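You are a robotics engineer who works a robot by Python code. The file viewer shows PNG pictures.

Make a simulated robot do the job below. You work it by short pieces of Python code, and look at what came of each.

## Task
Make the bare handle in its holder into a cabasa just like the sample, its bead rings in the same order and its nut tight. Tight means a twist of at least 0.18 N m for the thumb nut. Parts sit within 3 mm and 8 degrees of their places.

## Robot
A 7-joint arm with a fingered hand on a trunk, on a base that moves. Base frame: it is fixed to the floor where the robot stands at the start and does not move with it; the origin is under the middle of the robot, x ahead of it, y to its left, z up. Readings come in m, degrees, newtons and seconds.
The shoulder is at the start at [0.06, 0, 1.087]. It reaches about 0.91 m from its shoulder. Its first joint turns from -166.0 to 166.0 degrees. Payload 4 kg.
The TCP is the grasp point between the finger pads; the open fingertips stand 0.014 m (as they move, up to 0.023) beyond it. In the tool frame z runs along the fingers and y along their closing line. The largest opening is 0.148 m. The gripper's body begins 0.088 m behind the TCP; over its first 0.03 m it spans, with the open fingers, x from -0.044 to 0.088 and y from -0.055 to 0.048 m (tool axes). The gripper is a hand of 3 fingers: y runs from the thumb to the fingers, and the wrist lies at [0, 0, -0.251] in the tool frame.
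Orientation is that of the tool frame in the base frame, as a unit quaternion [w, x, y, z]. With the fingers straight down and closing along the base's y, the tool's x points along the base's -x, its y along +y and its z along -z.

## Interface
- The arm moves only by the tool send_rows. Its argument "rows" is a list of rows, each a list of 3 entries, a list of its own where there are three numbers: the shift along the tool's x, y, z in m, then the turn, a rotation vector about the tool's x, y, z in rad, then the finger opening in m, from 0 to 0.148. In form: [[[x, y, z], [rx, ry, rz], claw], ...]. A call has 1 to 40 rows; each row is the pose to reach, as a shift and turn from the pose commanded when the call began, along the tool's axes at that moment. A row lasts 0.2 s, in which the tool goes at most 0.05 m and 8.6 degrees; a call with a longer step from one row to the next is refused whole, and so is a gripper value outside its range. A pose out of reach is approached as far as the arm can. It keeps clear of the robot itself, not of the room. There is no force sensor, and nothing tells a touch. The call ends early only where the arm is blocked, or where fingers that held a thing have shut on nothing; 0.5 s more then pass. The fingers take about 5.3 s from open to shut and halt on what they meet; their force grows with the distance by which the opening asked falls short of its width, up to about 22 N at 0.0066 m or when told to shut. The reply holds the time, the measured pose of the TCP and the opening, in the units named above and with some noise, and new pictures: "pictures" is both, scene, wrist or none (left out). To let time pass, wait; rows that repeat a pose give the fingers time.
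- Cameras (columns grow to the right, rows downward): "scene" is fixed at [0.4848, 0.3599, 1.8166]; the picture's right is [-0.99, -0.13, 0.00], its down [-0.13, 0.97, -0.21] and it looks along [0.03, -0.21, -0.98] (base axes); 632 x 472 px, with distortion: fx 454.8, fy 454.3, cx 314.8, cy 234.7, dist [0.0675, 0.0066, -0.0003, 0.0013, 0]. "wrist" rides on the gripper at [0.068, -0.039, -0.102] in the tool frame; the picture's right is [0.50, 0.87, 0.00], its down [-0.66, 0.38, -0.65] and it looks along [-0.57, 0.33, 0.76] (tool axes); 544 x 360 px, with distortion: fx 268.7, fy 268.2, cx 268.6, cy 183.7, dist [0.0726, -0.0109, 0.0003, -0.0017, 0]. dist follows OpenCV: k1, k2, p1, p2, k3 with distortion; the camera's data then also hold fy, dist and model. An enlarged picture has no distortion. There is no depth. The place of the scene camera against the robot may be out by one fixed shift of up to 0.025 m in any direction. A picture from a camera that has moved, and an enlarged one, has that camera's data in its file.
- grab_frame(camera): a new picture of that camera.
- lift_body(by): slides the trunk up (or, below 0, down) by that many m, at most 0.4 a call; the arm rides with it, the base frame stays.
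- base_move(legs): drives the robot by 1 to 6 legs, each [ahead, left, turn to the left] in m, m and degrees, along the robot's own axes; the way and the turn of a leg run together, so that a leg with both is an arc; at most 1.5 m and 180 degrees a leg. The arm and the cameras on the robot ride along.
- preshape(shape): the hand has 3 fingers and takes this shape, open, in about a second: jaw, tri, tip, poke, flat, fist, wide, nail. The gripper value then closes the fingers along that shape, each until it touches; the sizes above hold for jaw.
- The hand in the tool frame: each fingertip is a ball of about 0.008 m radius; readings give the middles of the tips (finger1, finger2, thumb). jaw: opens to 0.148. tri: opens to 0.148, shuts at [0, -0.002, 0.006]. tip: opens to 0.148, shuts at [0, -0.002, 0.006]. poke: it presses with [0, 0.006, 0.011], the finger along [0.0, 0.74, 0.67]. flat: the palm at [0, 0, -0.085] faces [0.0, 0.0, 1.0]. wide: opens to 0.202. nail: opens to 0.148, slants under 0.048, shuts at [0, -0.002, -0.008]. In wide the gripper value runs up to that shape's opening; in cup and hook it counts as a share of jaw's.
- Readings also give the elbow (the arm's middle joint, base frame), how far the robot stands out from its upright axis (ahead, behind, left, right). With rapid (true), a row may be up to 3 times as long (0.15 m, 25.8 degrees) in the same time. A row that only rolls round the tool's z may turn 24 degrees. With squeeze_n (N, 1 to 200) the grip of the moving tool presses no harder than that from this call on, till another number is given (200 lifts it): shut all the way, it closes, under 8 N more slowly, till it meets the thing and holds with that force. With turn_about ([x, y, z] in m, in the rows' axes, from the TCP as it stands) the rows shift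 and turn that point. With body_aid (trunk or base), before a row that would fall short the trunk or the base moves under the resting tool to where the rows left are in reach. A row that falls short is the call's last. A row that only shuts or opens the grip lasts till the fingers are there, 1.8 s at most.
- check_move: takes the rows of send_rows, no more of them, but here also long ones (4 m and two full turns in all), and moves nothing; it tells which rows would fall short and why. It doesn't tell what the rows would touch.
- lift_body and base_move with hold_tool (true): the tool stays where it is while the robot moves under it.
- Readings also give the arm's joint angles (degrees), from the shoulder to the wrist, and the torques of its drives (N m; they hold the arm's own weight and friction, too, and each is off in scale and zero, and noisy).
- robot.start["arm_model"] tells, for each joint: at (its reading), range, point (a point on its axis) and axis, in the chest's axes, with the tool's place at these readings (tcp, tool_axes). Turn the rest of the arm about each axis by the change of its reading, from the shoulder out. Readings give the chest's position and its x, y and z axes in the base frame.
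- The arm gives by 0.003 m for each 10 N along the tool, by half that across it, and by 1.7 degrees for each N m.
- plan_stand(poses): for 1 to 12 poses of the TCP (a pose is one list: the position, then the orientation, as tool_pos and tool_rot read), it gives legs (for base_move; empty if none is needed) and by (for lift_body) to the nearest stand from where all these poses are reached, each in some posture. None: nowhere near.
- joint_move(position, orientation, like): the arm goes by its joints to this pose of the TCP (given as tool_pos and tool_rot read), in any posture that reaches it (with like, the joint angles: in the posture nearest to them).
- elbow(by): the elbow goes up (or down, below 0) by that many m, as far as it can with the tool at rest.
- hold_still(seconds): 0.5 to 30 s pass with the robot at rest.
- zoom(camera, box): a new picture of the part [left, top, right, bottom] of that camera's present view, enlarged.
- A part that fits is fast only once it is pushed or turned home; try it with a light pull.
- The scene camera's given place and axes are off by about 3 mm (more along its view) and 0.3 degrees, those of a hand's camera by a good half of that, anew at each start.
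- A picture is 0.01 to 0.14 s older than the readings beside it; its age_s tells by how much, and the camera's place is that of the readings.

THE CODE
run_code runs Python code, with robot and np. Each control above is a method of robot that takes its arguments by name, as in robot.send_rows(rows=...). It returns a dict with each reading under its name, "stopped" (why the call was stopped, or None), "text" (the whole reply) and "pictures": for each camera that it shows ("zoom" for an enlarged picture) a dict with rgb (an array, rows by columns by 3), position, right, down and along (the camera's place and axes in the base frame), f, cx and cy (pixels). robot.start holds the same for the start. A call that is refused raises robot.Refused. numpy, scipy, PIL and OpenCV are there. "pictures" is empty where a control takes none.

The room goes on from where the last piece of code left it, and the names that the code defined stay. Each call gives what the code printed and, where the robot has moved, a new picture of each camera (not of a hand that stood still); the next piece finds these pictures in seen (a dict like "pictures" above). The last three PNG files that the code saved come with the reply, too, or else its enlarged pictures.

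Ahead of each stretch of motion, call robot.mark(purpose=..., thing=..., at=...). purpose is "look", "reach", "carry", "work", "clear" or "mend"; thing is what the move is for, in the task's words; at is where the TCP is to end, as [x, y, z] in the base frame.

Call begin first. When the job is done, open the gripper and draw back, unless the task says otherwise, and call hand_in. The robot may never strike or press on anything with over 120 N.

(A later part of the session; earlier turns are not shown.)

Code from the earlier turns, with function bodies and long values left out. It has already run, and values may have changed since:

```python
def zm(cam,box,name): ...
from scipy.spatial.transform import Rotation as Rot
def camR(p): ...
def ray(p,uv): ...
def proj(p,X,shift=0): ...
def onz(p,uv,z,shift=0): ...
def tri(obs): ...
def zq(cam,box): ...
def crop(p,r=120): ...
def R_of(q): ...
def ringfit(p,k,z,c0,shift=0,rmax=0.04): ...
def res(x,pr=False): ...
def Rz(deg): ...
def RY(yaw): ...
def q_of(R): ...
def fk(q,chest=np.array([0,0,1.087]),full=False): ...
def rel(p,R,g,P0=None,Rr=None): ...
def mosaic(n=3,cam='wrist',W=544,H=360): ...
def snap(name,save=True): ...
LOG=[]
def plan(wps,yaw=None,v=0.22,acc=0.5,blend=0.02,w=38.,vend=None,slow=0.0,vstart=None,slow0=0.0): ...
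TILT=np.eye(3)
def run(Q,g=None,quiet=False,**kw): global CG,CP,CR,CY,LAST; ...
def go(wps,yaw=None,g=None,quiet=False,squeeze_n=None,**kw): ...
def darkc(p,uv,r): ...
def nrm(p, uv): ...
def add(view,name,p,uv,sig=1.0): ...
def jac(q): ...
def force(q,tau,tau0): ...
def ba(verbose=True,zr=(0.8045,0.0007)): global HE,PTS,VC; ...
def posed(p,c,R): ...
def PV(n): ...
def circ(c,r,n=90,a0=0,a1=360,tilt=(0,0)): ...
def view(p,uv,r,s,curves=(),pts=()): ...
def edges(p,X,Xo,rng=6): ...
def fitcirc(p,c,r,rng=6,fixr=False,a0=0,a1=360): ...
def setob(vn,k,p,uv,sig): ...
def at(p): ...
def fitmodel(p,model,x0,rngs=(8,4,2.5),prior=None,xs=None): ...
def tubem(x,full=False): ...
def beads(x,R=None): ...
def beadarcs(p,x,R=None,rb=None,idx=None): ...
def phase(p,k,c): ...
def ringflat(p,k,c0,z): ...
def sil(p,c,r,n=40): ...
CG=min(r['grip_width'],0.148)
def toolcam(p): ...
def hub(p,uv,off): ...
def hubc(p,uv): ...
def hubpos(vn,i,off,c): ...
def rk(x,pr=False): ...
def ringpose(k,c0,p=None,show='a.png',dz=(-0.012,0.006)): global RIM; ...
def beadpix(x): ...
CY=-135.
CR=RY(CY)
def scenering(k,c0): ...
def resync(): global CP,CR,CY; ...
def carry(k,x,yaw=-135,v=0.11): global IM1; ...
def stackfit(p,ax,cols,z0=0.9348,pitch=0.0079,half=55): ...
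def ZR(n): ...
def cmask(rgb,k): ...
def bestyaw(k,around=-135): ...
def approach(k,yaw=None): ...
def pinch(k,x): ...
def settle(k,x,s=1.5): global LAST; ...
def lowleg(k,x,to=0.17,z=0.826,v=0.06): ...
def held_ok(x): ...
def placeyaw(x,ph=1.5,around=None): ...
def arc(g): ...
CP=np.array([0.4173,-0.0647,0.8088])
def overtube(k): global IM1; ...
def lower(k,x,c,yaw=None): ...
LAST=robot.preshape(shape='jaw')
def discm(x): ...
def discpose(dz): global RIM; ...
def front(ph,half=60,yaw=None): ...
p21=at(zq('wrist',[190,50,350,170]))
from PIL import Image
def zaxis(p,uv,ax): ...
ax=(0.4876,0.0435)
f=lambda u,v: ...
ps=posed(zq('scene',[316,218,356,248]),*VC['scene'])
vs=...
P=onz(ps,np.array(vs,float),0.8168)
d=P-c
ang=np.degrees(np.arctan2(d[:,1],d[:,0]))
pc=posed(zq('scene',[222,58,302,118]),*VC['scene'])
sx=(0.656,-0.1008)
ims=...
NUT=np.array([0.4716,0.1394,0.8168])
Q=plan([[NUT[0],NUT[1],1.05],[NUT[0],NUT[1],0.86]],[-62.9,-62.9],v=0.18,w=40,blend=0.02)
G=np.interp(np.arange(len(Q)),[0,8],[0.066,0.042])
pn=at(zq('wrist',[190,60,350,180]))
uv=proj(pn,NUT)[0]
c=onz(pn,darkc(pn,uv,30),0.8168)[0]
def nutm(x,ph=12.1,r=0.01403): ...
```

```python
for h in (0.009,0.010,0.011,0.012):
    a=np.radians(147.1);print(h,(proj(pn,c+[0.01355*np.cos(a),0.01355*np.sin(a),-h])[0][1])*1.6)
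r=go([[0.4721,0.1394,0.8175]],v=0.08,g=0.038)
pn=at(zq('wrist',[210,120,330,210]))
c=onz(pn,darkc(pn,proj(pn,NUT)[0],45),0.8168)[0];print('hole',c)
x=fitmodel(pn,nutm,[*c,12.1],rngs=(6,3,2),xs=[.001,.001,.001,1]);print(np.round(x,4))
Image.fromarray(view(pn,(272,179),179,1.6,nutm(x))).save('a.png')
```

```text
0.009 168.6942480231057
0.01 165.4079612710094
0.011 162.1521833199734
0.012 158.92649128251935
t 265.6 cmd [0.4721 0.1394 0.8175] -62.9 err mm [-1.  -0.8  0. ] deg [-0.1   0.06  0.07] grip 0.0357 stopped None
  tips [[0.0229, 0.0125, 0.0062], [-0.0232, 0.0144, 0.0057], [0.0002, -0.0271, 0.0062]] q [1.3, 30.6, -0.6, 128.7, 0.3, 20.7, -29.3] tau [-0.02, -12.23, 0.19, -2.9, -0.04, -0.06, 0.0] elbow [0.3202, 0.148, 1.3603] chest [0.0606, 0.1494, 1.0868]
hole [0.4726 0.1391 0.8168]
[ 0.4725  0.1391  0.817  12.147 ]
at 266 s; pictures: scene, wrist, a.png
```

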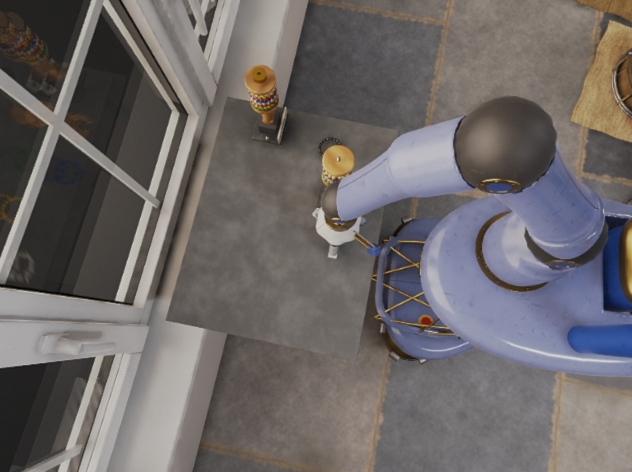

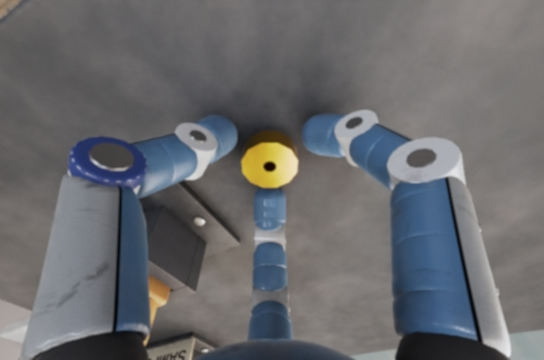

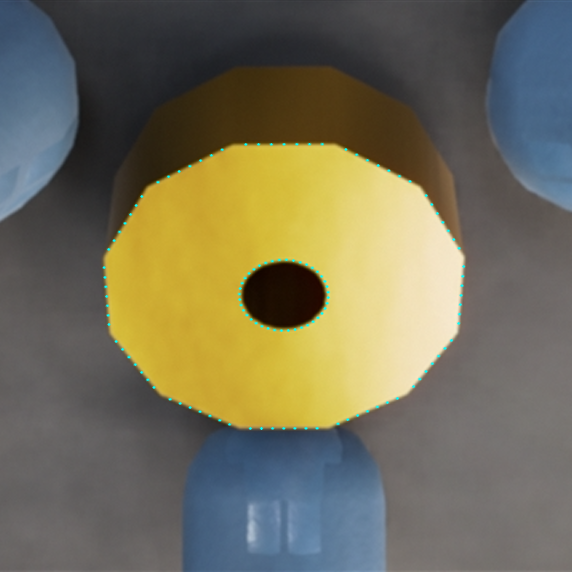

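```python
r=run([[*CP,CY]],g=0.0,squeeze_n=12)
def nutm(x,r=0.01403):
    t=x[4:6] if len(x)>4 else (0,0)
    Vx=circ(x[:3],r,12,x[3],x[3]+360,tilt=t)
    return [circ(x[:3],0.0034,40,tilt=t)]+[np.linspace(Vx[i],Vx[(i+1)%12],9)[1:-1] for i in range(12)]
def nutpose(dz=-0.0005,ph=None,tilt=True,box=[210,120,330,210]):
    global RIM
    p=at(zq('wrist',box));c=onz(p,darkc(p,proj(p,CP+[0,0,dz])[0],45),CP[2]+dz)[0]
    ph=(CY+75.0) if ph is None else ph
    x=fitmodel(p,nutm,[*c,ph],rngs=(10,6,3,2),xs=[.001,.001,.001,1])
    if tilt: x=fitmodel(p,nutm,[*x,0,0],rngs=(4,2.5,2),xs=[.001,.001,.001,1,.01,.01])
    d=x[:3]-CP
    print('nut',np.round(x[:3],4),'-TCP mm',np.round(d*1000,2),'tool',np.round(CR.T@d*1000,2),'phase',round(x[3],2),'rel',round(x[3]-CY-75,2),'tilt',np.round(np.degrees(x[4:]),1))
    RIM=view(p,(272,179),179,1.6,nutm(x));return x
x=nutpose();Image.fromarray(RIM).save('a.png')
```

```text
t 266.8 cmd [0.4721 0.1394 0.8175] -62.9 err mm [-0.9 -0.8  0.1] deg [-0.22 -0.14  0.07] grip 0.022 stopped None
  tips [[0.0151, 0.0093, 0.0059], [-0.0175, 0.0097, 0.0059], [0.0002, -0.0182, 0.0066]] q [1.3, 30.6, -0.6, 128.7, 0.4, 20.7, -29.3] tau [0.02, -11.87, 0.24, -3.19, -0.04, 0.02, -0.01] elbow [0.322, 0.1452, 1.3571] chest [0.0606, 0.1494, 1.0867]
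nut [0.4731 0.1395 0.8174] -TCP mm [ 1.03  0.09 -0.11] tool [-0.38  0.96  0.11] phase 12.42 rel 0.32 tilt [-0.2  0.5]
at 267 s; pictures: scene, wrist, a.png
```

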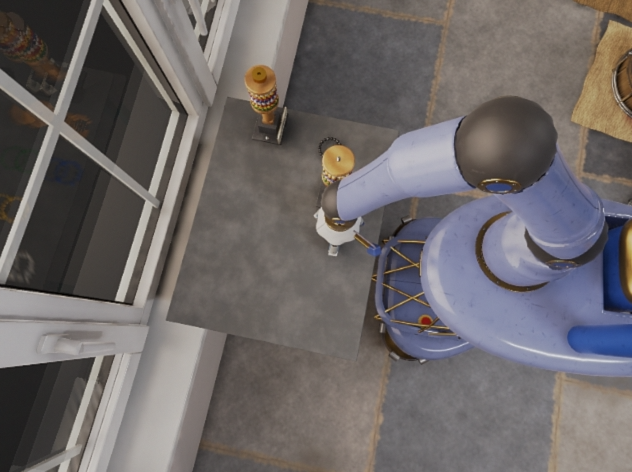

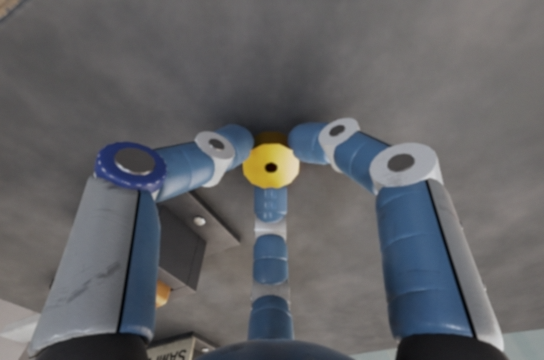

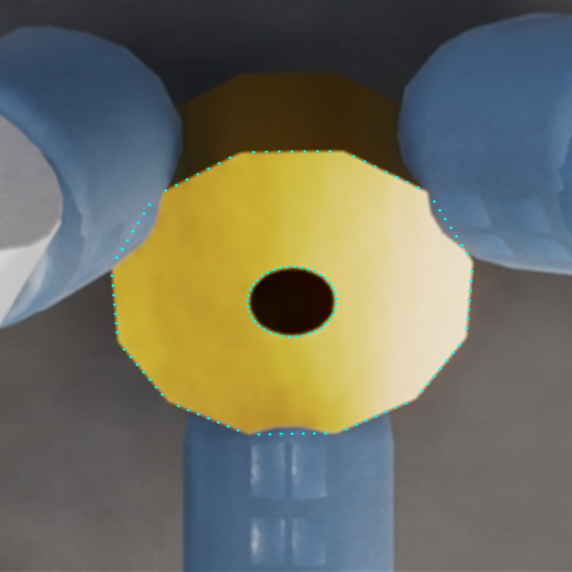

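```python
x0=x.copy();off=CR.T@(x[:3]-CP)
YS=54.0
tgt=np.array([0.4873,0.0434,0])-RY(YS)@np.r_[off[:2],0]
robot.mark(purpose='carry',thing='thumb nut',at=[tgt[0],tgt[1],1.034])
r=go([CP+[0,0,0.015]],v=0.04)
x=nutpose()
if abs((x[2]-CP[2])+0.0001)<0.0012:
    r=go([[CP[0],CP[1],0.97],[CP[0],CP[1],1.06],[tgt[0],tgt[1],1.06]],[CY,CY+45,YS],v=0.16,w=40,blend=0.025,acc=0.4)
    x=nutpose()
Image.fromarray(RIM).save('a.png')
zm('wrist',[190,70,350,190],'b.png')
```

```text
t 267.9 cmd [0.4721 0.1394 0.8325] -62.9 err mm [-1.  -0.5 -0.3] deg [-0.22 -0.14  0.07] grip 0.022 stopped None
  tips [[0.0164, 0.0097, 0.0064], [-0.0175, 0.0097, 0.0059], [0.0002, -0.0182, 0.0066]] q [1.3, 28.2, -0.6, 128.8, 0.3, 23.0, -29.3] tau [-0.07, -12.33, 0.24, -3.7, -0.05, 0.06, 0.01] elbow [0.311, 0.1443, 1.3639] chest [0.0607, 0.1494, 1.0867]
nut [0.4733 0.1395 0.8323] -TCP mm [ 1.16  0.1  -0.18] tool [-0.44  1.08  0.18] phase 12.46 rel 0.36 tilt [-0.3  0.7]
t 272.5 cmd [0.4878 0.0425 1.06  ] 54.0 err mm [-0.5 -0.5  0.3] deg [-0.2 -0.1  0. ] grip 0.0218 stopped None
  tips [[0.0157, 0.0095, 0.0063], [-0.0174, 0.0096, 0.0055], [-0.0005, -0.0196, 0.0055]] q [14.9, 6.6, -1.7, 108.9, 0.0, 64.4, -160.5] tau [-0.4, -9.32, 0.51, -6.21, -0.14, -0.07, 0.03] elbow [0.193, 0.1328, 1.4172] chest [0.0604, 0.1494, 1.0868]
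nut [0.488  0.0431 1.0597] -TCP mm [ 0.16  0.54 -0.26] tool [-0.53  0.18  0.26] phase 129.08 rel 0.08 tilt [0.7 0.8]
b.png (358, 544, 3) {'position': array([ 0.4785, -0.0365,  1.1621]), 'right': array([-0.9946,  0.1037, -0.0005]), 'down': array([0.0782, 0.7543, 0.6518]), 'along': array([ 0.0681,  0.6483, -0.7584]), 'f': 809.8, 'cx': 267.3, 'cy': 339.3, 'age_s': 0.03}
at 273 s; pictures: scene, wrist, a.png, b.png.png
```

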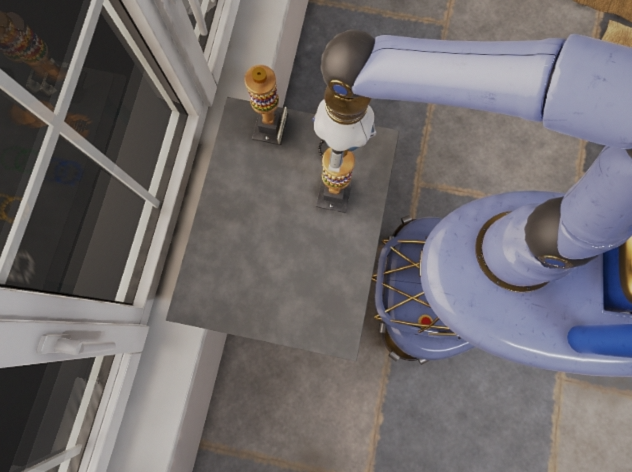

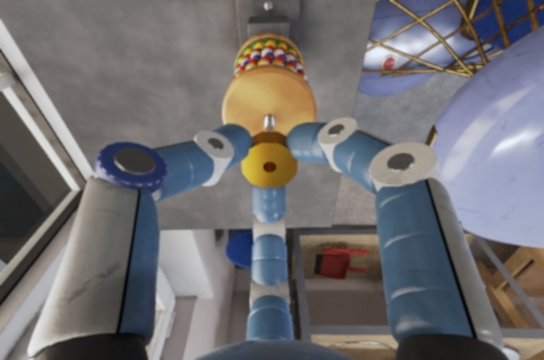

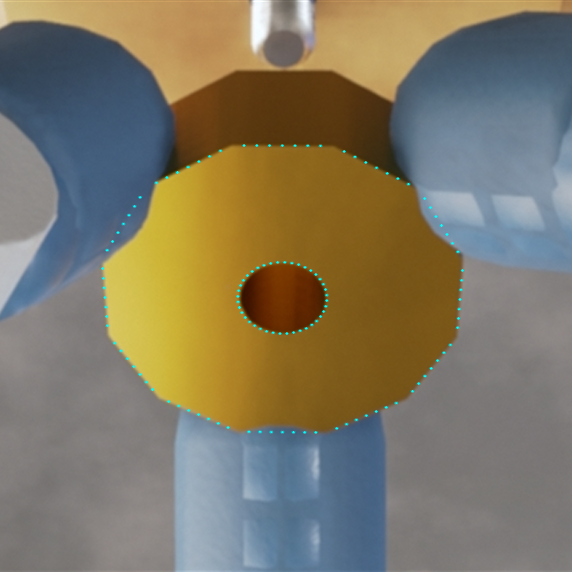

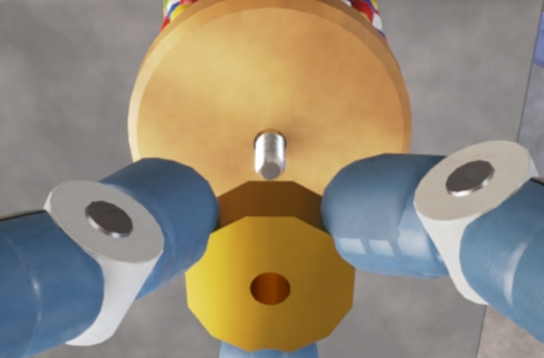

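```python
p=at(zq('wrist',[225,95,315,155]))
uv=proj(p,[0.4877,0.0432,1.0194])[0];print(uv)
ct,rt=fitcirc(p,onz(p,proj(p,onz(at(zq('wrist',[210,120,330,210])),(272+(285/1.6-179),48/1.6),1.0194)[0])[0],1.0194)[0],0.0024,rng=4);print(ct,rt)
p2=at(zq('wrist',[205,45,335,131]))
def disctop(y,z=1.0091): return [circ([y[0],y[1],z],y[2],50,CY+210-95,CY+210+95)]
y=fitmodel(p2,disctop,[ct[0],ct[1],0.0283],rngs=(5,3,2));print(y)
Image.fromarray(np.hstack([view(p,uv,70,4,[circ(ct,rt,20),circ([ct[0],ct[1],1.0091],0.0034,20)]),view(p2,(272,179),280,1,disctop(y))])).save('a.png')
```

```text
[268.9205 185.0009]
[0.4873 0.0442 1.0194] 0.0024125257593556417
[0.4878 0.0436 0.0278]
at 273 s; pictures: a.png
```

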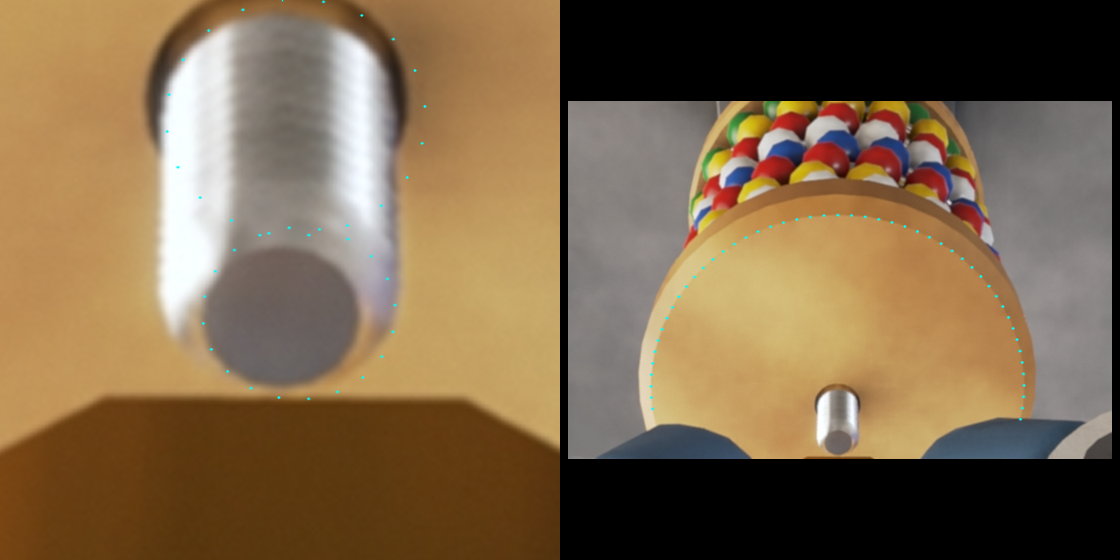

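```python
yref=y.copy();ROD=np.array([0.4877,0.0440])
def rodnow():
    global RIM2
    p2=at(zq('wrist',[195,60,345,160]))
    y=fitmodel(p2,lambda y:[circ([y[0],y[1],1.0093],0.0278,50,CY+210-38,CY+210+38)],yref[:2],rngs=(5,3,2))
    RIM2=view(p2,(272,179),286,1,[circ([y[0],y[1],1.0093],0.0278,50,CY+210-38,CY+210+38)]);print('disc centre',np.round(y,4));return y
def tau(n=12):
    T=[];P=[]
    for i in range(n):
        r=robot.grab_frame(camera='wrist')
        if 'joint torques' not in r: return None
        T.append(r['joint torques']);P.append(r['tool_pos'])
    return np.mean(T,0),np.std(T,0),np.mean(P,0)
r=go([[0.4877,0.0432,1.045],[0.4877,0.0432,1.0345]],v=0.04,vend=0.012,slow=0.006,blend=0.003)
print(tau())
x=nutpose();y=rodnow()
Image.fromarray(np.hstack([RIM,RIM2])).save('a.png')
```

```text
t 274.1 cmd [0.4877 0.0432 1.0345] 54.0 err mm [-0.5 -1.  -0.1] deg [-0.31 -0.16 -0.1 ] grip 0.0218 stopped None
  tips [[0.0157, 0.0095, 0.0063], [-0.0174, 0.0096, 0.0055], [-0.0005, -0.0196, 0.0055]] q [14.8, 8.2, -1.6, 111.7, 0.0, 60.0, -160.3] tau [0.16, -9.24, 0.15, -6.15, -0.03, -0.06, -0.05] elbow [0.2026, 0.1283, 1.4152] chest [0.0606, 0.1494, 1.0868]
None
nut [0.4878 0.0438 1.0342] -TCP mm [ 0.15  0.57 -0.29] tool [-0.55  0.22  0.29] phase 128.95 rel -0.05 tilt [0.7 0.7]
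disc centre [0.4872 0.0434]
at 274 s; pictures: scene, wrist, a.png
```

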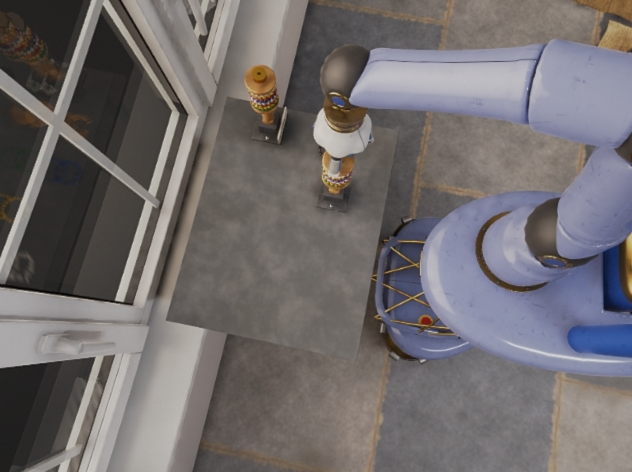

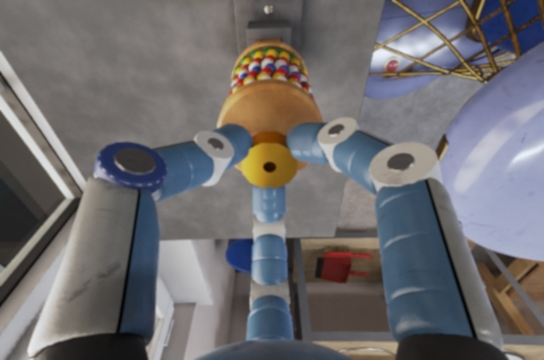

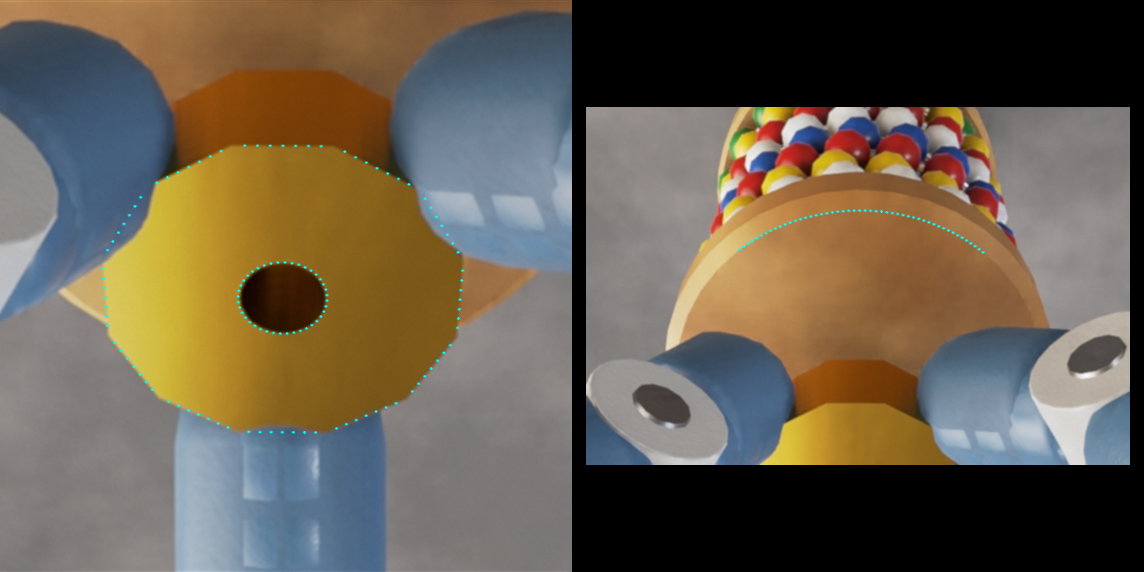

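```python
for z in (1.0325,1.031,1.0295,1.028,1.0265):
    r=run([[CP[0],CP[1],z,CY]])
    x=nutpose()
    if r['joint torques'][1]>-8.3 or (x[2]-CP[2])>0.0001: break
y=rodnow()
Image.fromarray(np.hstack([RIM,RIM2])).save('a.png')
```

```text
t 274.7 cmd [0.4877 0.0432 1.0325] 54.0 err mm [-0.9  0.6  0.3] deg [-0.31 -0.16 -0.1 ] grip 0.0218 stopped None
  tips [[0.0157, 0.0095, 0.0063], [-0.0174, 0.0096, 0.0055], [0.0, -0.0183, 0.0064]] q [14.8, 8.3, -1.6, 112.0, 0.0, 59.5, -160.3] tau [-0.03, -9.91, 0.31, -5.99, -0.07, 0.0, 0.0] elbow [0.2025, 0.1283, 1.4158] chest [0.0606, 0.1494, 1.0868]
nut [0.4878 0.0438 1.0322] -TCP mm [ 0.13  0.58 -0.31] tool [-0.54  0.23  0.31] phase 129.11 rel 0.11 tilt [0.6 0.7]
t 275.2 cmd [0.4877 0.0432 1.031 ] 54.0 err mm [ 0.3 -0.8 -1. ] deg [-0.31 -0.16 -0.1 ] grip 0.0217 stopped None
  tips [[0.0169, 0.0095, 0.0058], [-0.0159, 0.0102, 0.0061], [0.0, -0.0183, 0.0064]] q [14.8, 8.4, -1.6, 112.1, 0.0, 59.3, -160.3] tau [-0.02, -9.45, 0.31, -5.93, -0.07, -0.07, -0.01] elbow [0.2025, 0.1283, 1.4158] chest [0.0606, 0.1494, 1.0868]
nut [0.4877 0.0438 1.0306] -TCP mm [ 0.04  0.58 -0.36] tool [-0.5   0.31  0.36] phase 129.64 rel 0.64 tilt [0.4 0.8]
t 275.8 cmd [0.4877 0.0432 1.0295] 54.0 err mm [-0.2 -1.  -1.9] deg [-0.31 -0.16 -0.1 ] grip 0.0217 stopped None
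  tips [[0.0169, 0.0095, 0.0058], [-0.0159, 0.0102, 0.0061], [0.0, -0.0183, 0.0064]] q [14.8, 8.6, -1.6, 112.3, 0.0, 59.0, -160.3] tau [-0.04, -10.13, 0.25, -6.27, -0.06, 0.07, 0.0] elbow [0.2043, 0.1292, 1.414] chest [0.0607, 0.1494, 1.0867]
nut [0.4877 0.0439 1.029 ] -TCP mm [-0.02  0.71 -0.55] tool [-0.57  0.43  0.55] phase 129.78 rel 0.78 tilt [0.1 0.4]
t 276.1 cmd [0.4877 0.0432 1.028 ] 54.0 err mm [-2.5 -1.3  1.2] deg [-0.25 -0.26 -0.1 ] grip 0.0217 stopped None
  tips [[0.0169, 0.0095, 0.0058], [-0.0159, 0.0102, 0.0061], [0.0, -0.0183, 0.0064]] q [14.9, 8.4, -1.6, 112.6, 0.0, 58.8, -160.3] tau [0.34, -8.28, 0.24, -5.19, -0.04, -0.03, -0.02] elbow [0.2007, 0.1308, 1.4137] chest [0.0604, 0.1494, 1.0868]
nut [0.4876 0.044  1.0277] -TCP mm [-0.06  0.75 -0.29] tool [-0.57  0.49  0.29] phase 129.96 rel 0.96 tilt [0.1 0.2]
disc centre [0.4875 0.0433]
at 276 s; pictures: scene, wrist, a.png
```

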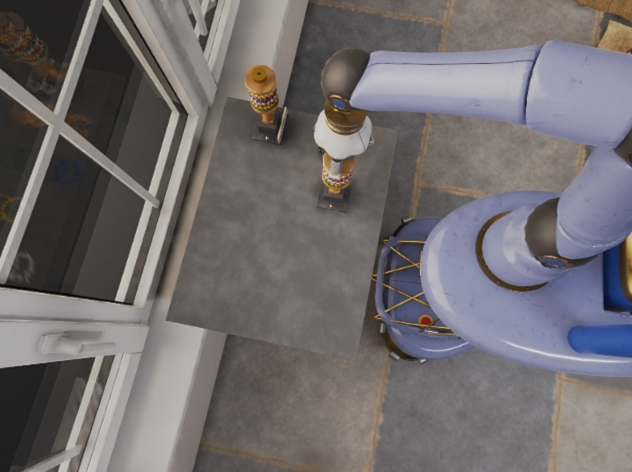

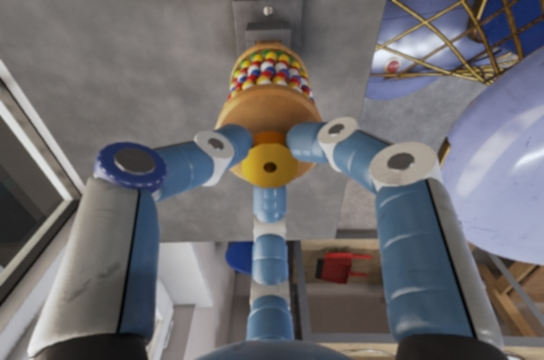

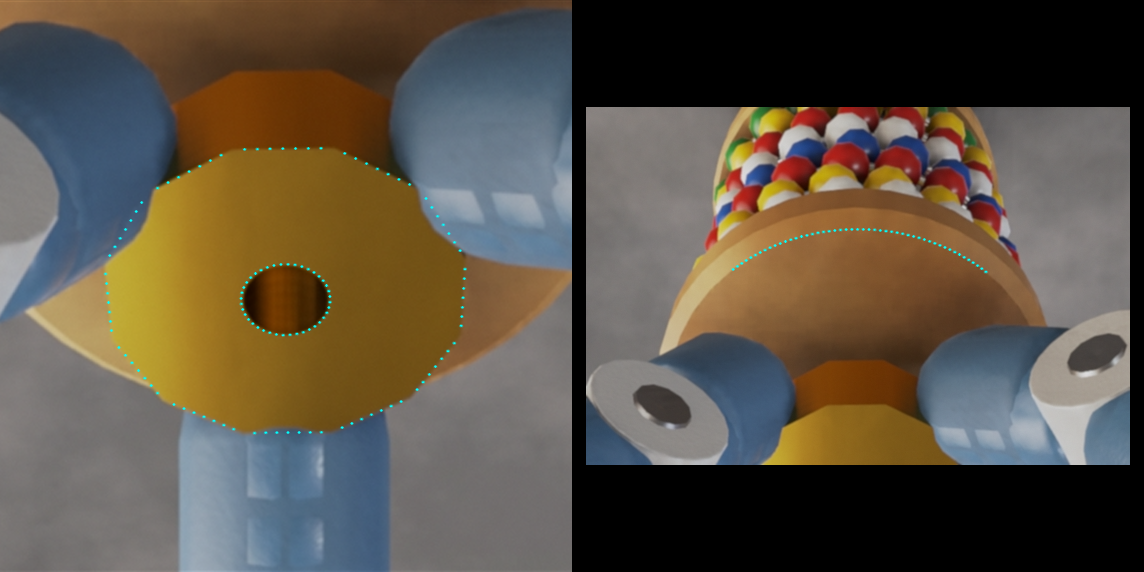

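```python
NAX=np.array([0.4876,0.0439]);noff=np.array([-0.0005,0.0005,0])
def roll(dyaw,dz,g=None,step=16.,ease=True,use_off=True,**kw):
    global CP,CR,CY,CG,LAST
    n=max(1,int(np.ceil(abs(dyaw)/step)))
    wts=np.r_[0.35,0.75,np.ones(max(0,n-2)),0.75,0.35] if (ease and n>=3) else np.ones(n)
    s=np.cumsum(wts)/wts.sum();rows=[];g=CG if g is None else g
    for u in s:
        yw=CY+dyaw*u;p=np.r_[NAX,CP[2]+dz*u]-RY(yw)@noff
        if not use_off: p=CP+u*(np.r_[NAX,CP[2]+dz]-RY(CY+dyaw)@noff-CP)
        rows.append([[float(a) for a in CR.T@(p-CP)],[0,0,float(-np.radians(dyaw*u))],float(g)])
    r=robot.send_rows(rows=rows,**kw);LAST=r
    CP=p.copy();CY=float(yw);CR=TILT@RY(CY);CG=float(g)
    e=np.array(r['tool_pos'])-CP;er=np.degrees(Rot.from_matrix(R_of(r['tool_rot'])@CR.T).as_rotvec())
    LOG.append((CP.copy(),CY,e,er,r['joint angles'],r['joint torques']))
    print('t',r['time'],'cmd',np.round(CP,4),round(CY,1),'err mm',np.round(e*1000,1),'deg',np.round(er,2),'grip',r['grip_width'],'stopped',r['stopped'])
    print('  tips',r['fingertips'],'q',r['joint angles'],'tau',r['joint torques'],r["joints allow a turn about the tool's z of"])
    if r['stopped'] or np.linalg.norm(e)>0.008 or np.linalg.norm(er)>4:
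        print(r['text']);raise RuntimeError('stopped')
    return r
print(TILT)
robot.mark(purpose='work',thing='thumb nut',at=[NAX[0],NAX[1],1.026])
r=roll(-150,-0.0004)
x=nutpose();y=rodnow()
Image.fromarray(np.hstack([RIM,RIM2])).save('a.png')
```

```text
[[1. 0. 0.]
 [0. 1. 0.]
 [0. 0. 1.]]
t 279.0 cmd [0.4872 0.0444 1.0276] -96.0 err mm [-2.7 -2.   0.2] deg [-0.14  0.33 -0.16] grip 0.0218 stopped None
  tips [[0.0157, 0.009, 0.006], [-0.0172, 0.009, 0.0058], [0.0, -0.0183, 0.0064]] q [3.5, 8.9, -13.9, 112.4, 2.2, 59.2, -12.2] tau [0.0, -8.32, -0.02, -4.87, 0.01, 0.06, 0.01] [190.0, -160.0]
nut [0.4876 0.0436 1.0277] -TCP mm [ 0.44 -0.81  0.06] tool [-0.76  0.52 -0.06] phase -21.16 rel -0.16 tilt [ 0.4 -0.4]
disc centre [0.4874 0.0441]
at 279 s; pictures: scene, wrist, a.png
```

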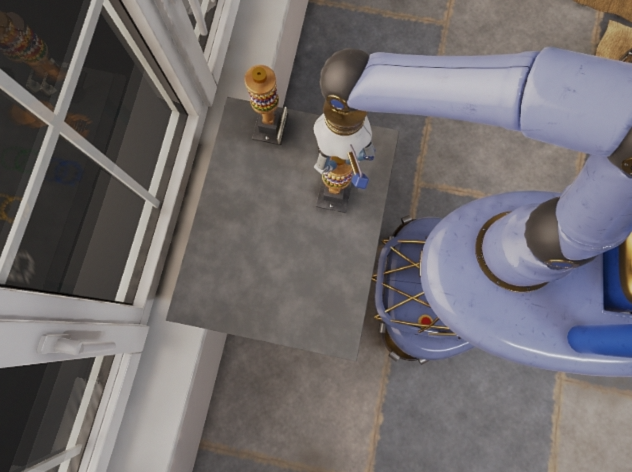

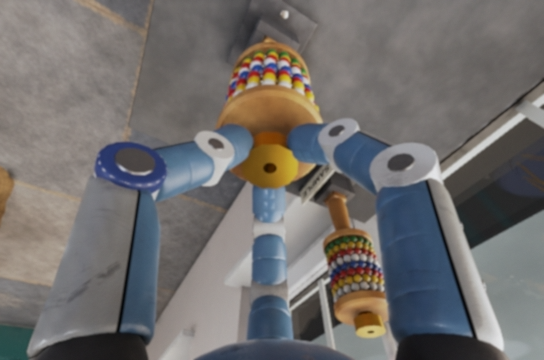

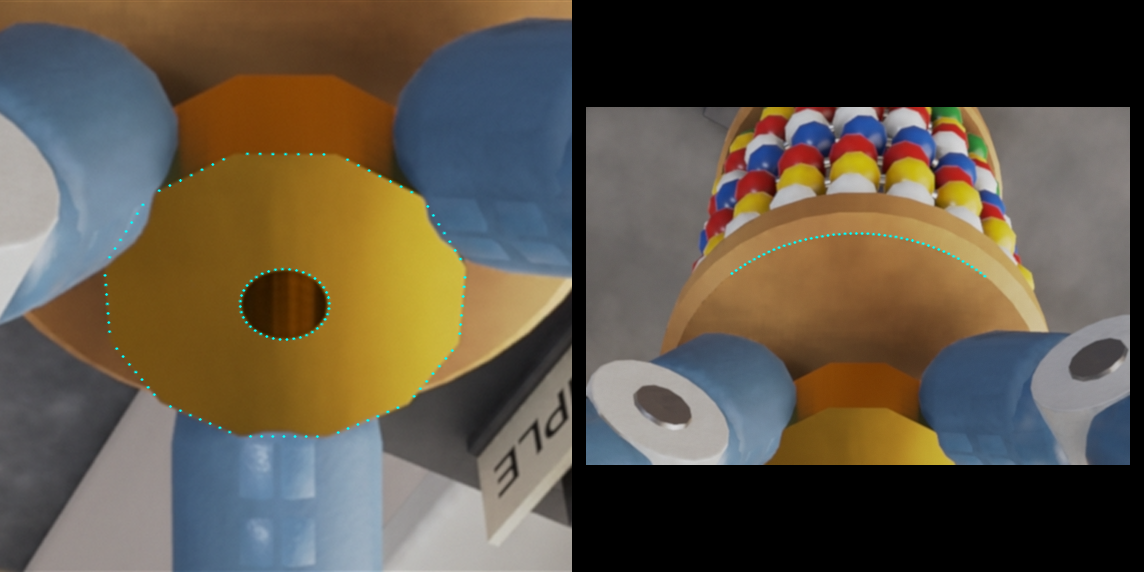

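```python
r=roll(-178,-0.0005)
x=nutpose();y=rodnow()
Image.fromarray(np.hstack([RIM,RIM2])).save('a.png')
```

```text
t 282.2 cmd [0.4881 0.0434 1.0271] -274.0 err mm [-2.3  0.3  1. ] deg [0.01 0.16 0.03] grip 0.022 stopped None
  tips [[0.0157, 0.009, 0.006], [-0.0169, 0.0098, 0.006], [0.0, -0.0183, 0.0064]] q [-11.8, 10.1, -31.1, 112.3, 6.0, 59.4, 162.0] tau [0.28, -8.06, -0.44, -5.89, 0.08, 0.1, 0.01] [10.0, -340.0]
nut [0.4872 0.0442 1.0268] -TCP mm [-0.91  0.88 -0.29] tool [-0.81  0.97  0.29] phase -198.39 rel 0.61 tilt [-0.4 -0. ]
disc centre [0.4874 0.0435]
at 282 s; pictures: scene, wrist, a.png
```

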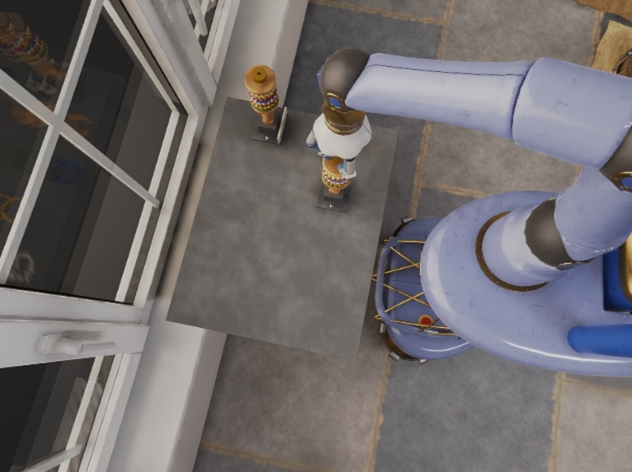

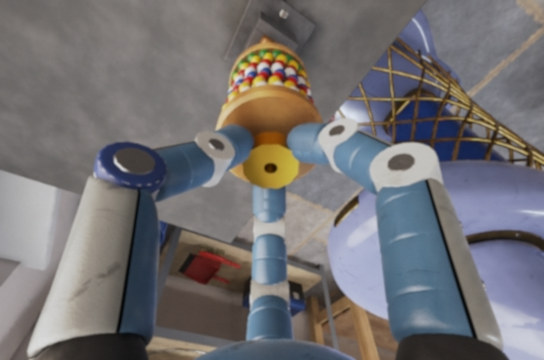

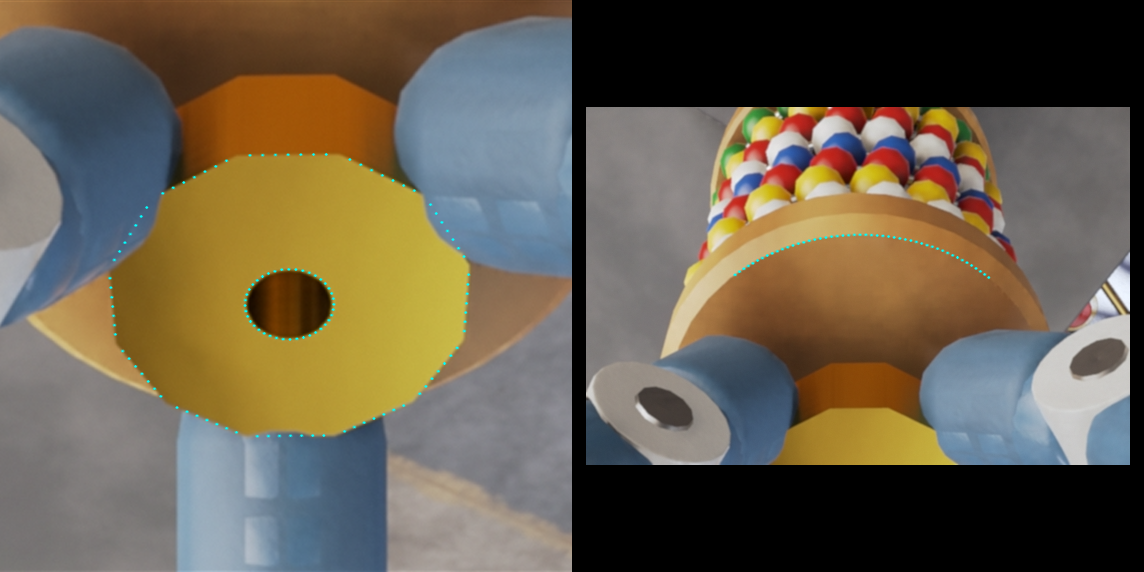

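```python
r=run([[*CP,CY]],g=0.038)
xa=nutpose(0.0005);ya=rodnow()
r=roll(330,0.0005,step=22,use_off=False)
x=nutpose(0.0);y=rodnow()
Image.fromarray(np.hstack([RIM,RIM2])).save('a.png')
```

```text
t 283.5 cmd [0.4881 0.0434 1.0271] -274.0 err mm [-2.4  0.3  0.8] deg [0.01 0.16 0.11] grip 0.0365 stopped None
  tips [[0.023, 0.014, 0.0062], [-0.0243, 0.0141, 0.006], [0.0, -0.0267, 0.0055]] q [-11.8, 10.1, -31.1, 112.3, 6.0, 59.3, 161.9] tau [-0.03, -8.85, -0.46, -5.95, -0.05, -0.02, 0.0] elbow [0.2112, 0.1494, 1.4135] chest [0.0606, 0.1494, 1.0868]
nut [0.4874 0.0435 1.027 ] -TCP mm [-0.71  0.15 -0.05] tool [-0.1   0.72  0.05] phase -198.61 rel 0.39 tilt [-0. -0.]
disc centre [0.4876 0.0429]
t 287.5 cmd [0.4877 0.0432 1.0276] 56.0 err mm [-2.1  0.3  0. ] deg [-0.05  0.1   0.05] grip 0.0365 stopped None
  tips [[0.023, 0.014, 0.0062], [-0.0243, 0.0141, 0.006], [0.0, -0.0267, 0.0055]] q [18.0, 8.8, 1.8, 112.4, -0.4, 59.0, -162.0] tau [0.06, -8.88, 0.26, -5.96, -0.07, -0.05, -0.03] [340.0, -10.0]
nut [0.4874 0.0437 1.0277] -TCP mm [-0.34  0.46  0.09] tool [-0.19  0.53 -0.09] phase 131.54 rel 0.54 tilt [ 0.1 -0.1]
disc centre [0.4874 0.0432]
at 287 s; pictures: scene, wrist, a.png
```

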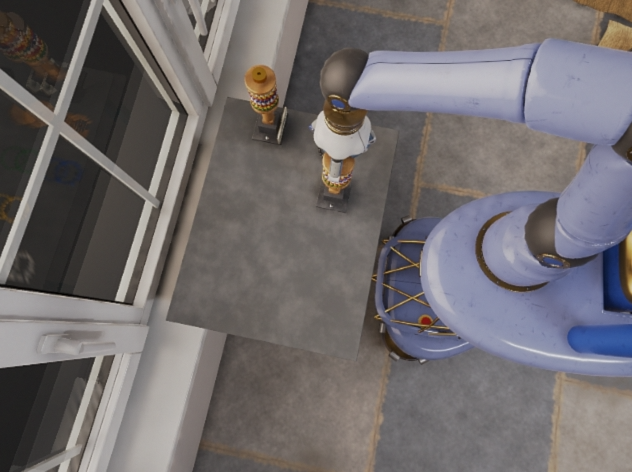

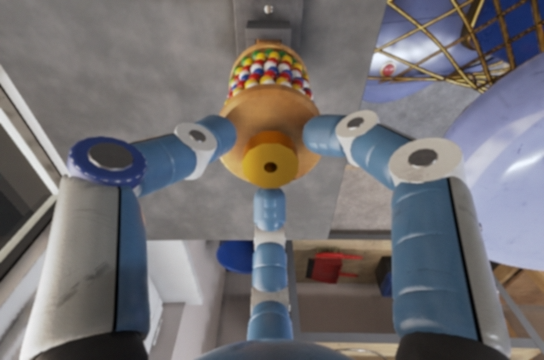

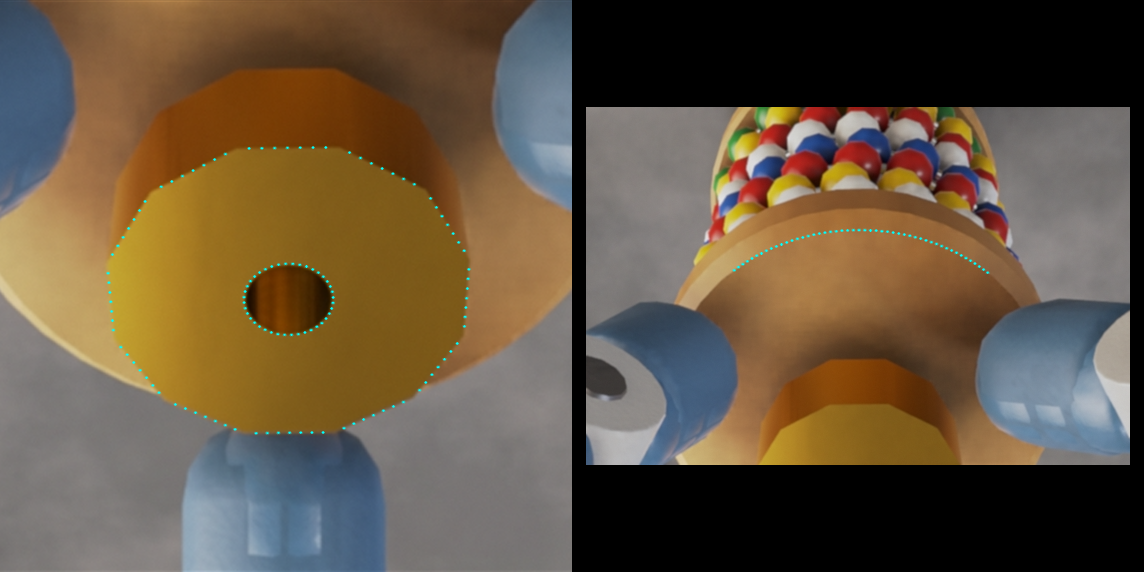

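```python
def discfull():
    global RIM2
    p2=at(zq('wrist',[195,90,345,190]))
    m=lambda y:[circ(y[:3],0.0278,40,CY+210-38,CY+210+38)]+[circ(y[:3]+[0,0,-0.002],0.0298,14,CY+210+a,CY+210+b) for a,b in((88,125),(-125,-88))]
    y=fitmodel(p2,m,[0.4875,0.0435,1.0093],rngs=(5,3,2))
    RIM2=view(p2,(272,179),286,1,m(y));print('disc',np.round(y,4));return y
y=discfull();print('nut over disc',x[2]-y[2])
Image.fromarray(RIM2).save('a.png')
zm('scene',[300,130,380,190],'b.png')
```

```text
disc [0.4874 0.0431 1.0095]
nut over disc 0.018161197463886003
b.png (472, 632, 3) {'position': array([0.4848, 0.3599, 1.8166]), 'right': array([-0.9916, -0.1294,  0.    ]), 'down': array([-0.1264,  0.9689, -0.2129]), 'along': array([ 0.0275, -0.2111, -0.9771]), 'f': 3591.8, 'cx': 117.5, 'cy': 824.8, 'age_s': 0.044}
at 287 s; pictures: a.png, b.png.png
```

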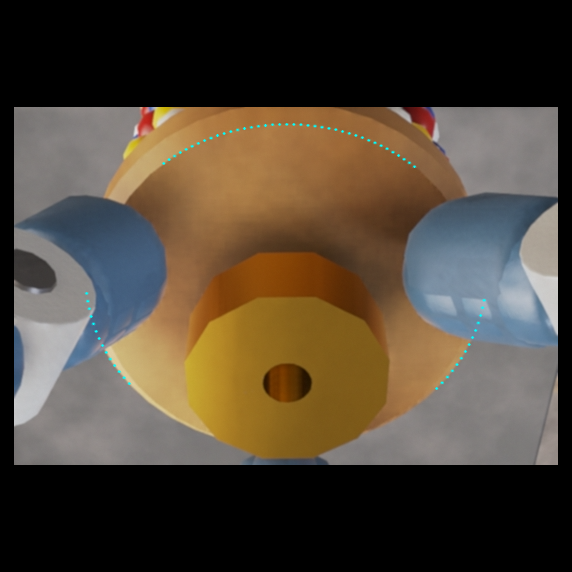

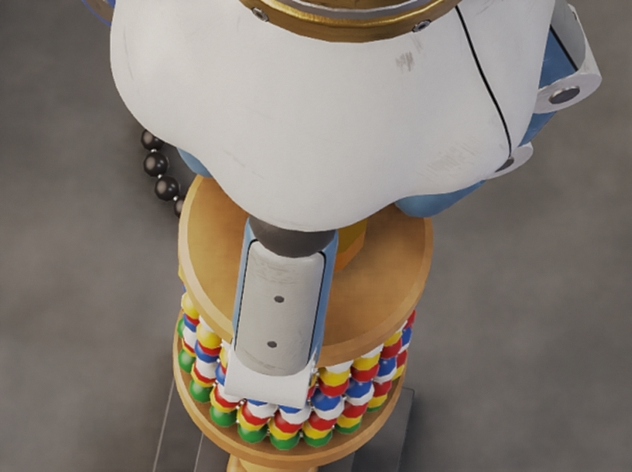

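```python
noff=np.array([-0.0004,0.0006,0]);NAX=np.array([0.4875,0.0438])
r=run([[*CP,CY]],g=0.0,squeeze_n=14)
x=nutpose(0);y=rodnow()
r=roll(-165,-0.0010,step=18)
x=nutpose(0);y=rodnow()
if abs(r['joint torques'][6])<0.09 and abs(x[3]-CY-75)<3:
    r=roll(-165,-0.0005,step=18)
    x=nutpose(0);y=rodnow()
Image.fromarray(np.hstack([RIM,RIM2])).save('a.png')
```

```text
t 289.2 cmd [0.4877 0.0432 1.0276] 56.0 err mm [-1.8  0.4  0. ] deg [-0.05  0.1   0.1 ] grip 0.0207 stopped None
  tips [[0.0163, 0.0097, 0.0058], [-0.0159, 0.0105, 0.0056], [0.0003, -0.0179, 0.0063]] q [18.0, 8.8, 1.8, 112.3, -0.4, 59.0, -162.1] tau [-0.04, -10.79, 0.36, -7.03, -0.06, 0.04, 0.0] elbow [0.2018, 0.1266, 1.4118] chest [0.0607, 0.1494, 1.0867]
nut [0.487  0.044  1.0283] -TCP mm [-0.7   0.77  0.75] tool [-0.25  1.01 -0.75] phase 131.3 rel 0.3 tilt [-0.1 -0.3]
disc centre [0.487  0.0438]
t 292.0 cmd [0.4871 0.0444 1.0266] -109.0 err mm [-0.2 -1.4 -0.4] deg [-0.2   0.28  0.2 ] grip 0.0207 stopped None
  tips [[0.0168, 0.0088, 0.0061], [-0.0159, 0.0105, 0.0056], [0.0003, -0.0179, 0.0063]] q [5.2, 8.9, -12.1, 112.5, 2.0, 58.9, 0.7] tau [-0.23, -10.29, -0.17, -6.51, 0.05, -0.03, 0.01] [180.0, -170.0]
nut [0.4879 0.0439 1.0274] -TCP mm [ 0.82 -0.47  0.81] tool [-0.18  0.93 -0.81] phase -32.4 rel 1.6 tilt [0.  0.2]
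disc centre [0.4877 0.0442]
t 294.8 cmd [0.4881 0.0434 1.0261] -274.0 err mm [-0.5 -0.6  0.5] deg [-0.08 -0.08 -0.13] grip 0.0207 stopped None
  tips [[0.0159, 0.0102, 0.0055], [-0.0153, 0.0096, 0.0056], [0.0003, -0.0179, 0.0063]] q [-9.1, 9.8, -28.1, 112.6, 5.3, 58.8, 162.6] tau [0.33, -9.8, -0.36, -7.29, -0.04, 0.02, 0.02] [10.0, -340.0]
nut [0.4872 0.0436 1.0268] -TCP mm [-0.89  0.27  0.71] tool [-0.2   0.91 -0.71] phase -198.31 rel 0.69 tilt [0.2 0.2]
disc centre [0.4873 0.0433]
at 295 s; pictures: scene, wrist, a.png
```

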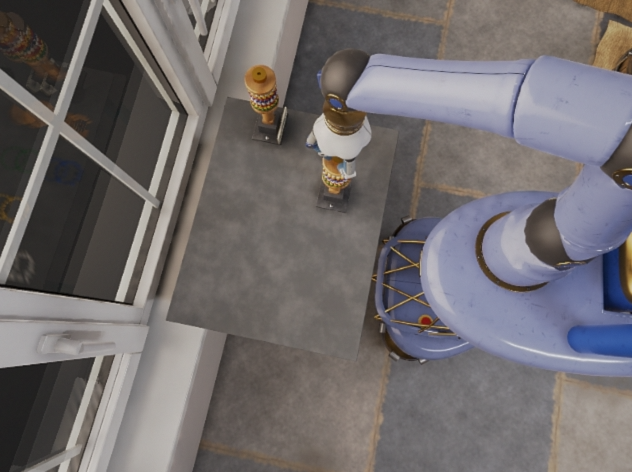

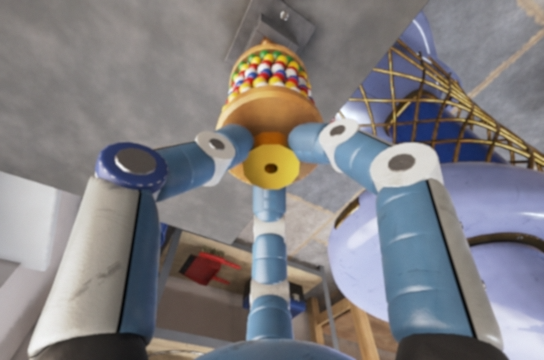

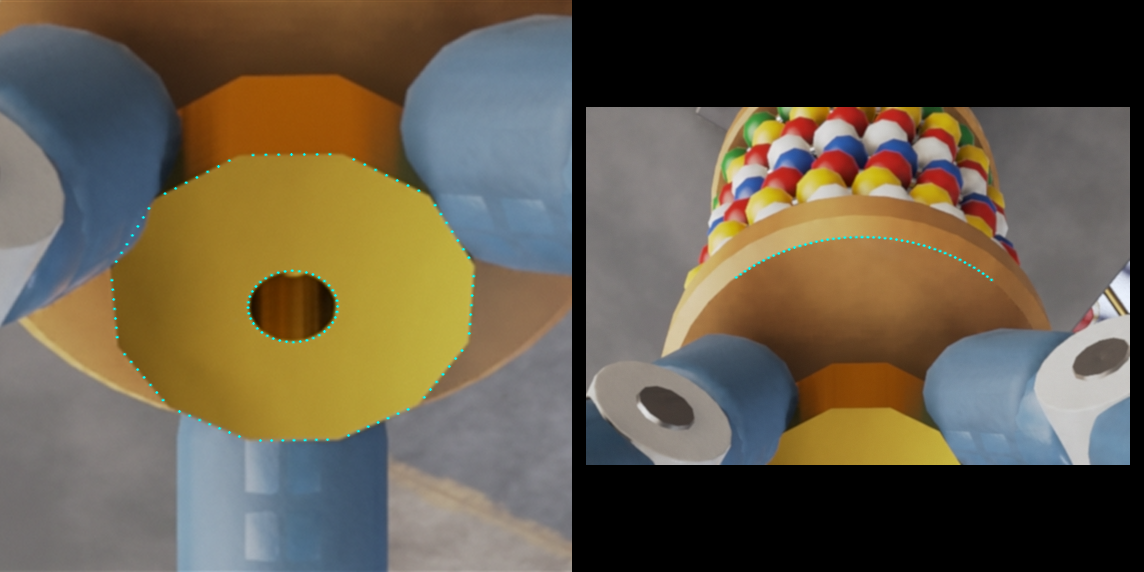

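```python
r=run([[*CP,CY]],g=0.038)
xa=nutpose(0.0005);ya=discfull();print(xa[2]-ya[2])
r=roll(330,0.0,step=22,use_off=False)
x=nutpose(0.0005);y=discfull();print(x[2]-y[2])
Image.fromarray(np.hstack([RIM,RIM2])).save('a.png')
```

```text
t 296.1 cmd [0.4881 0.0434 1.0261] -274.0 err mm [-0.9 -0.1  1.2] deg [-0.17 -0.16  0.19] grip 0.0362 stopped None
  tips [[0.0229, 0.0143, 0.0058], [-0.024, 0.014, 0.0067], [0.0006, -0.0274, 0.0071]] q [-9.1, 9.8, -28.1, 112.5, 5.3, 58.9, 162.4] tau [-0.02, -8.73, -0.38, -5.81, -0.06, -0.04, 0.0] elbow [0.2103, 0.1461, 1.4154] chest [0.0606, 0.1494, 1.0868]
nut [0.4869 0.0442 1.0258] -TCP mm [-1.16  0.79 -0.27] tool [-0.71  1.21  0.27] phase -198.44 rel 0.56 tilt [0.1 0.2]
disc [0.4871 0.0438 1.0084]
0.017450215559642546
t 300.1 cmd [0.4878 0.0431 1.0261] 56.0 err mm [-0.8  0.6  1.1] deg [0.1  0.05 0.05] grip 0.0362 stopped None
  tips [[0.0229, 0.0143, 0.0058], [-0.024, 0.014, 0.0067], [0.0006, -0.0274, 0.0071]] q [19.8, 8.8, 3.7, 112.4, -0.7, 58.8, -161.8] tau [-0.2, -9.81, 0.17, -5.67, -0.03, -0.08, 0.02] [340.0, -10.0]
nut [0.487  0.0436 1.0258] -TCP mm [-0.73  0.49 -0.34] tool [0.   0.87 0.34] phase 131.65 rel 0.65 tilt [ 0.1 -0.1]
disc [0.487  0.0431 1.0084]
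0.017324335945319458
at 300 s; pictures: scene, wrist, a.png
```

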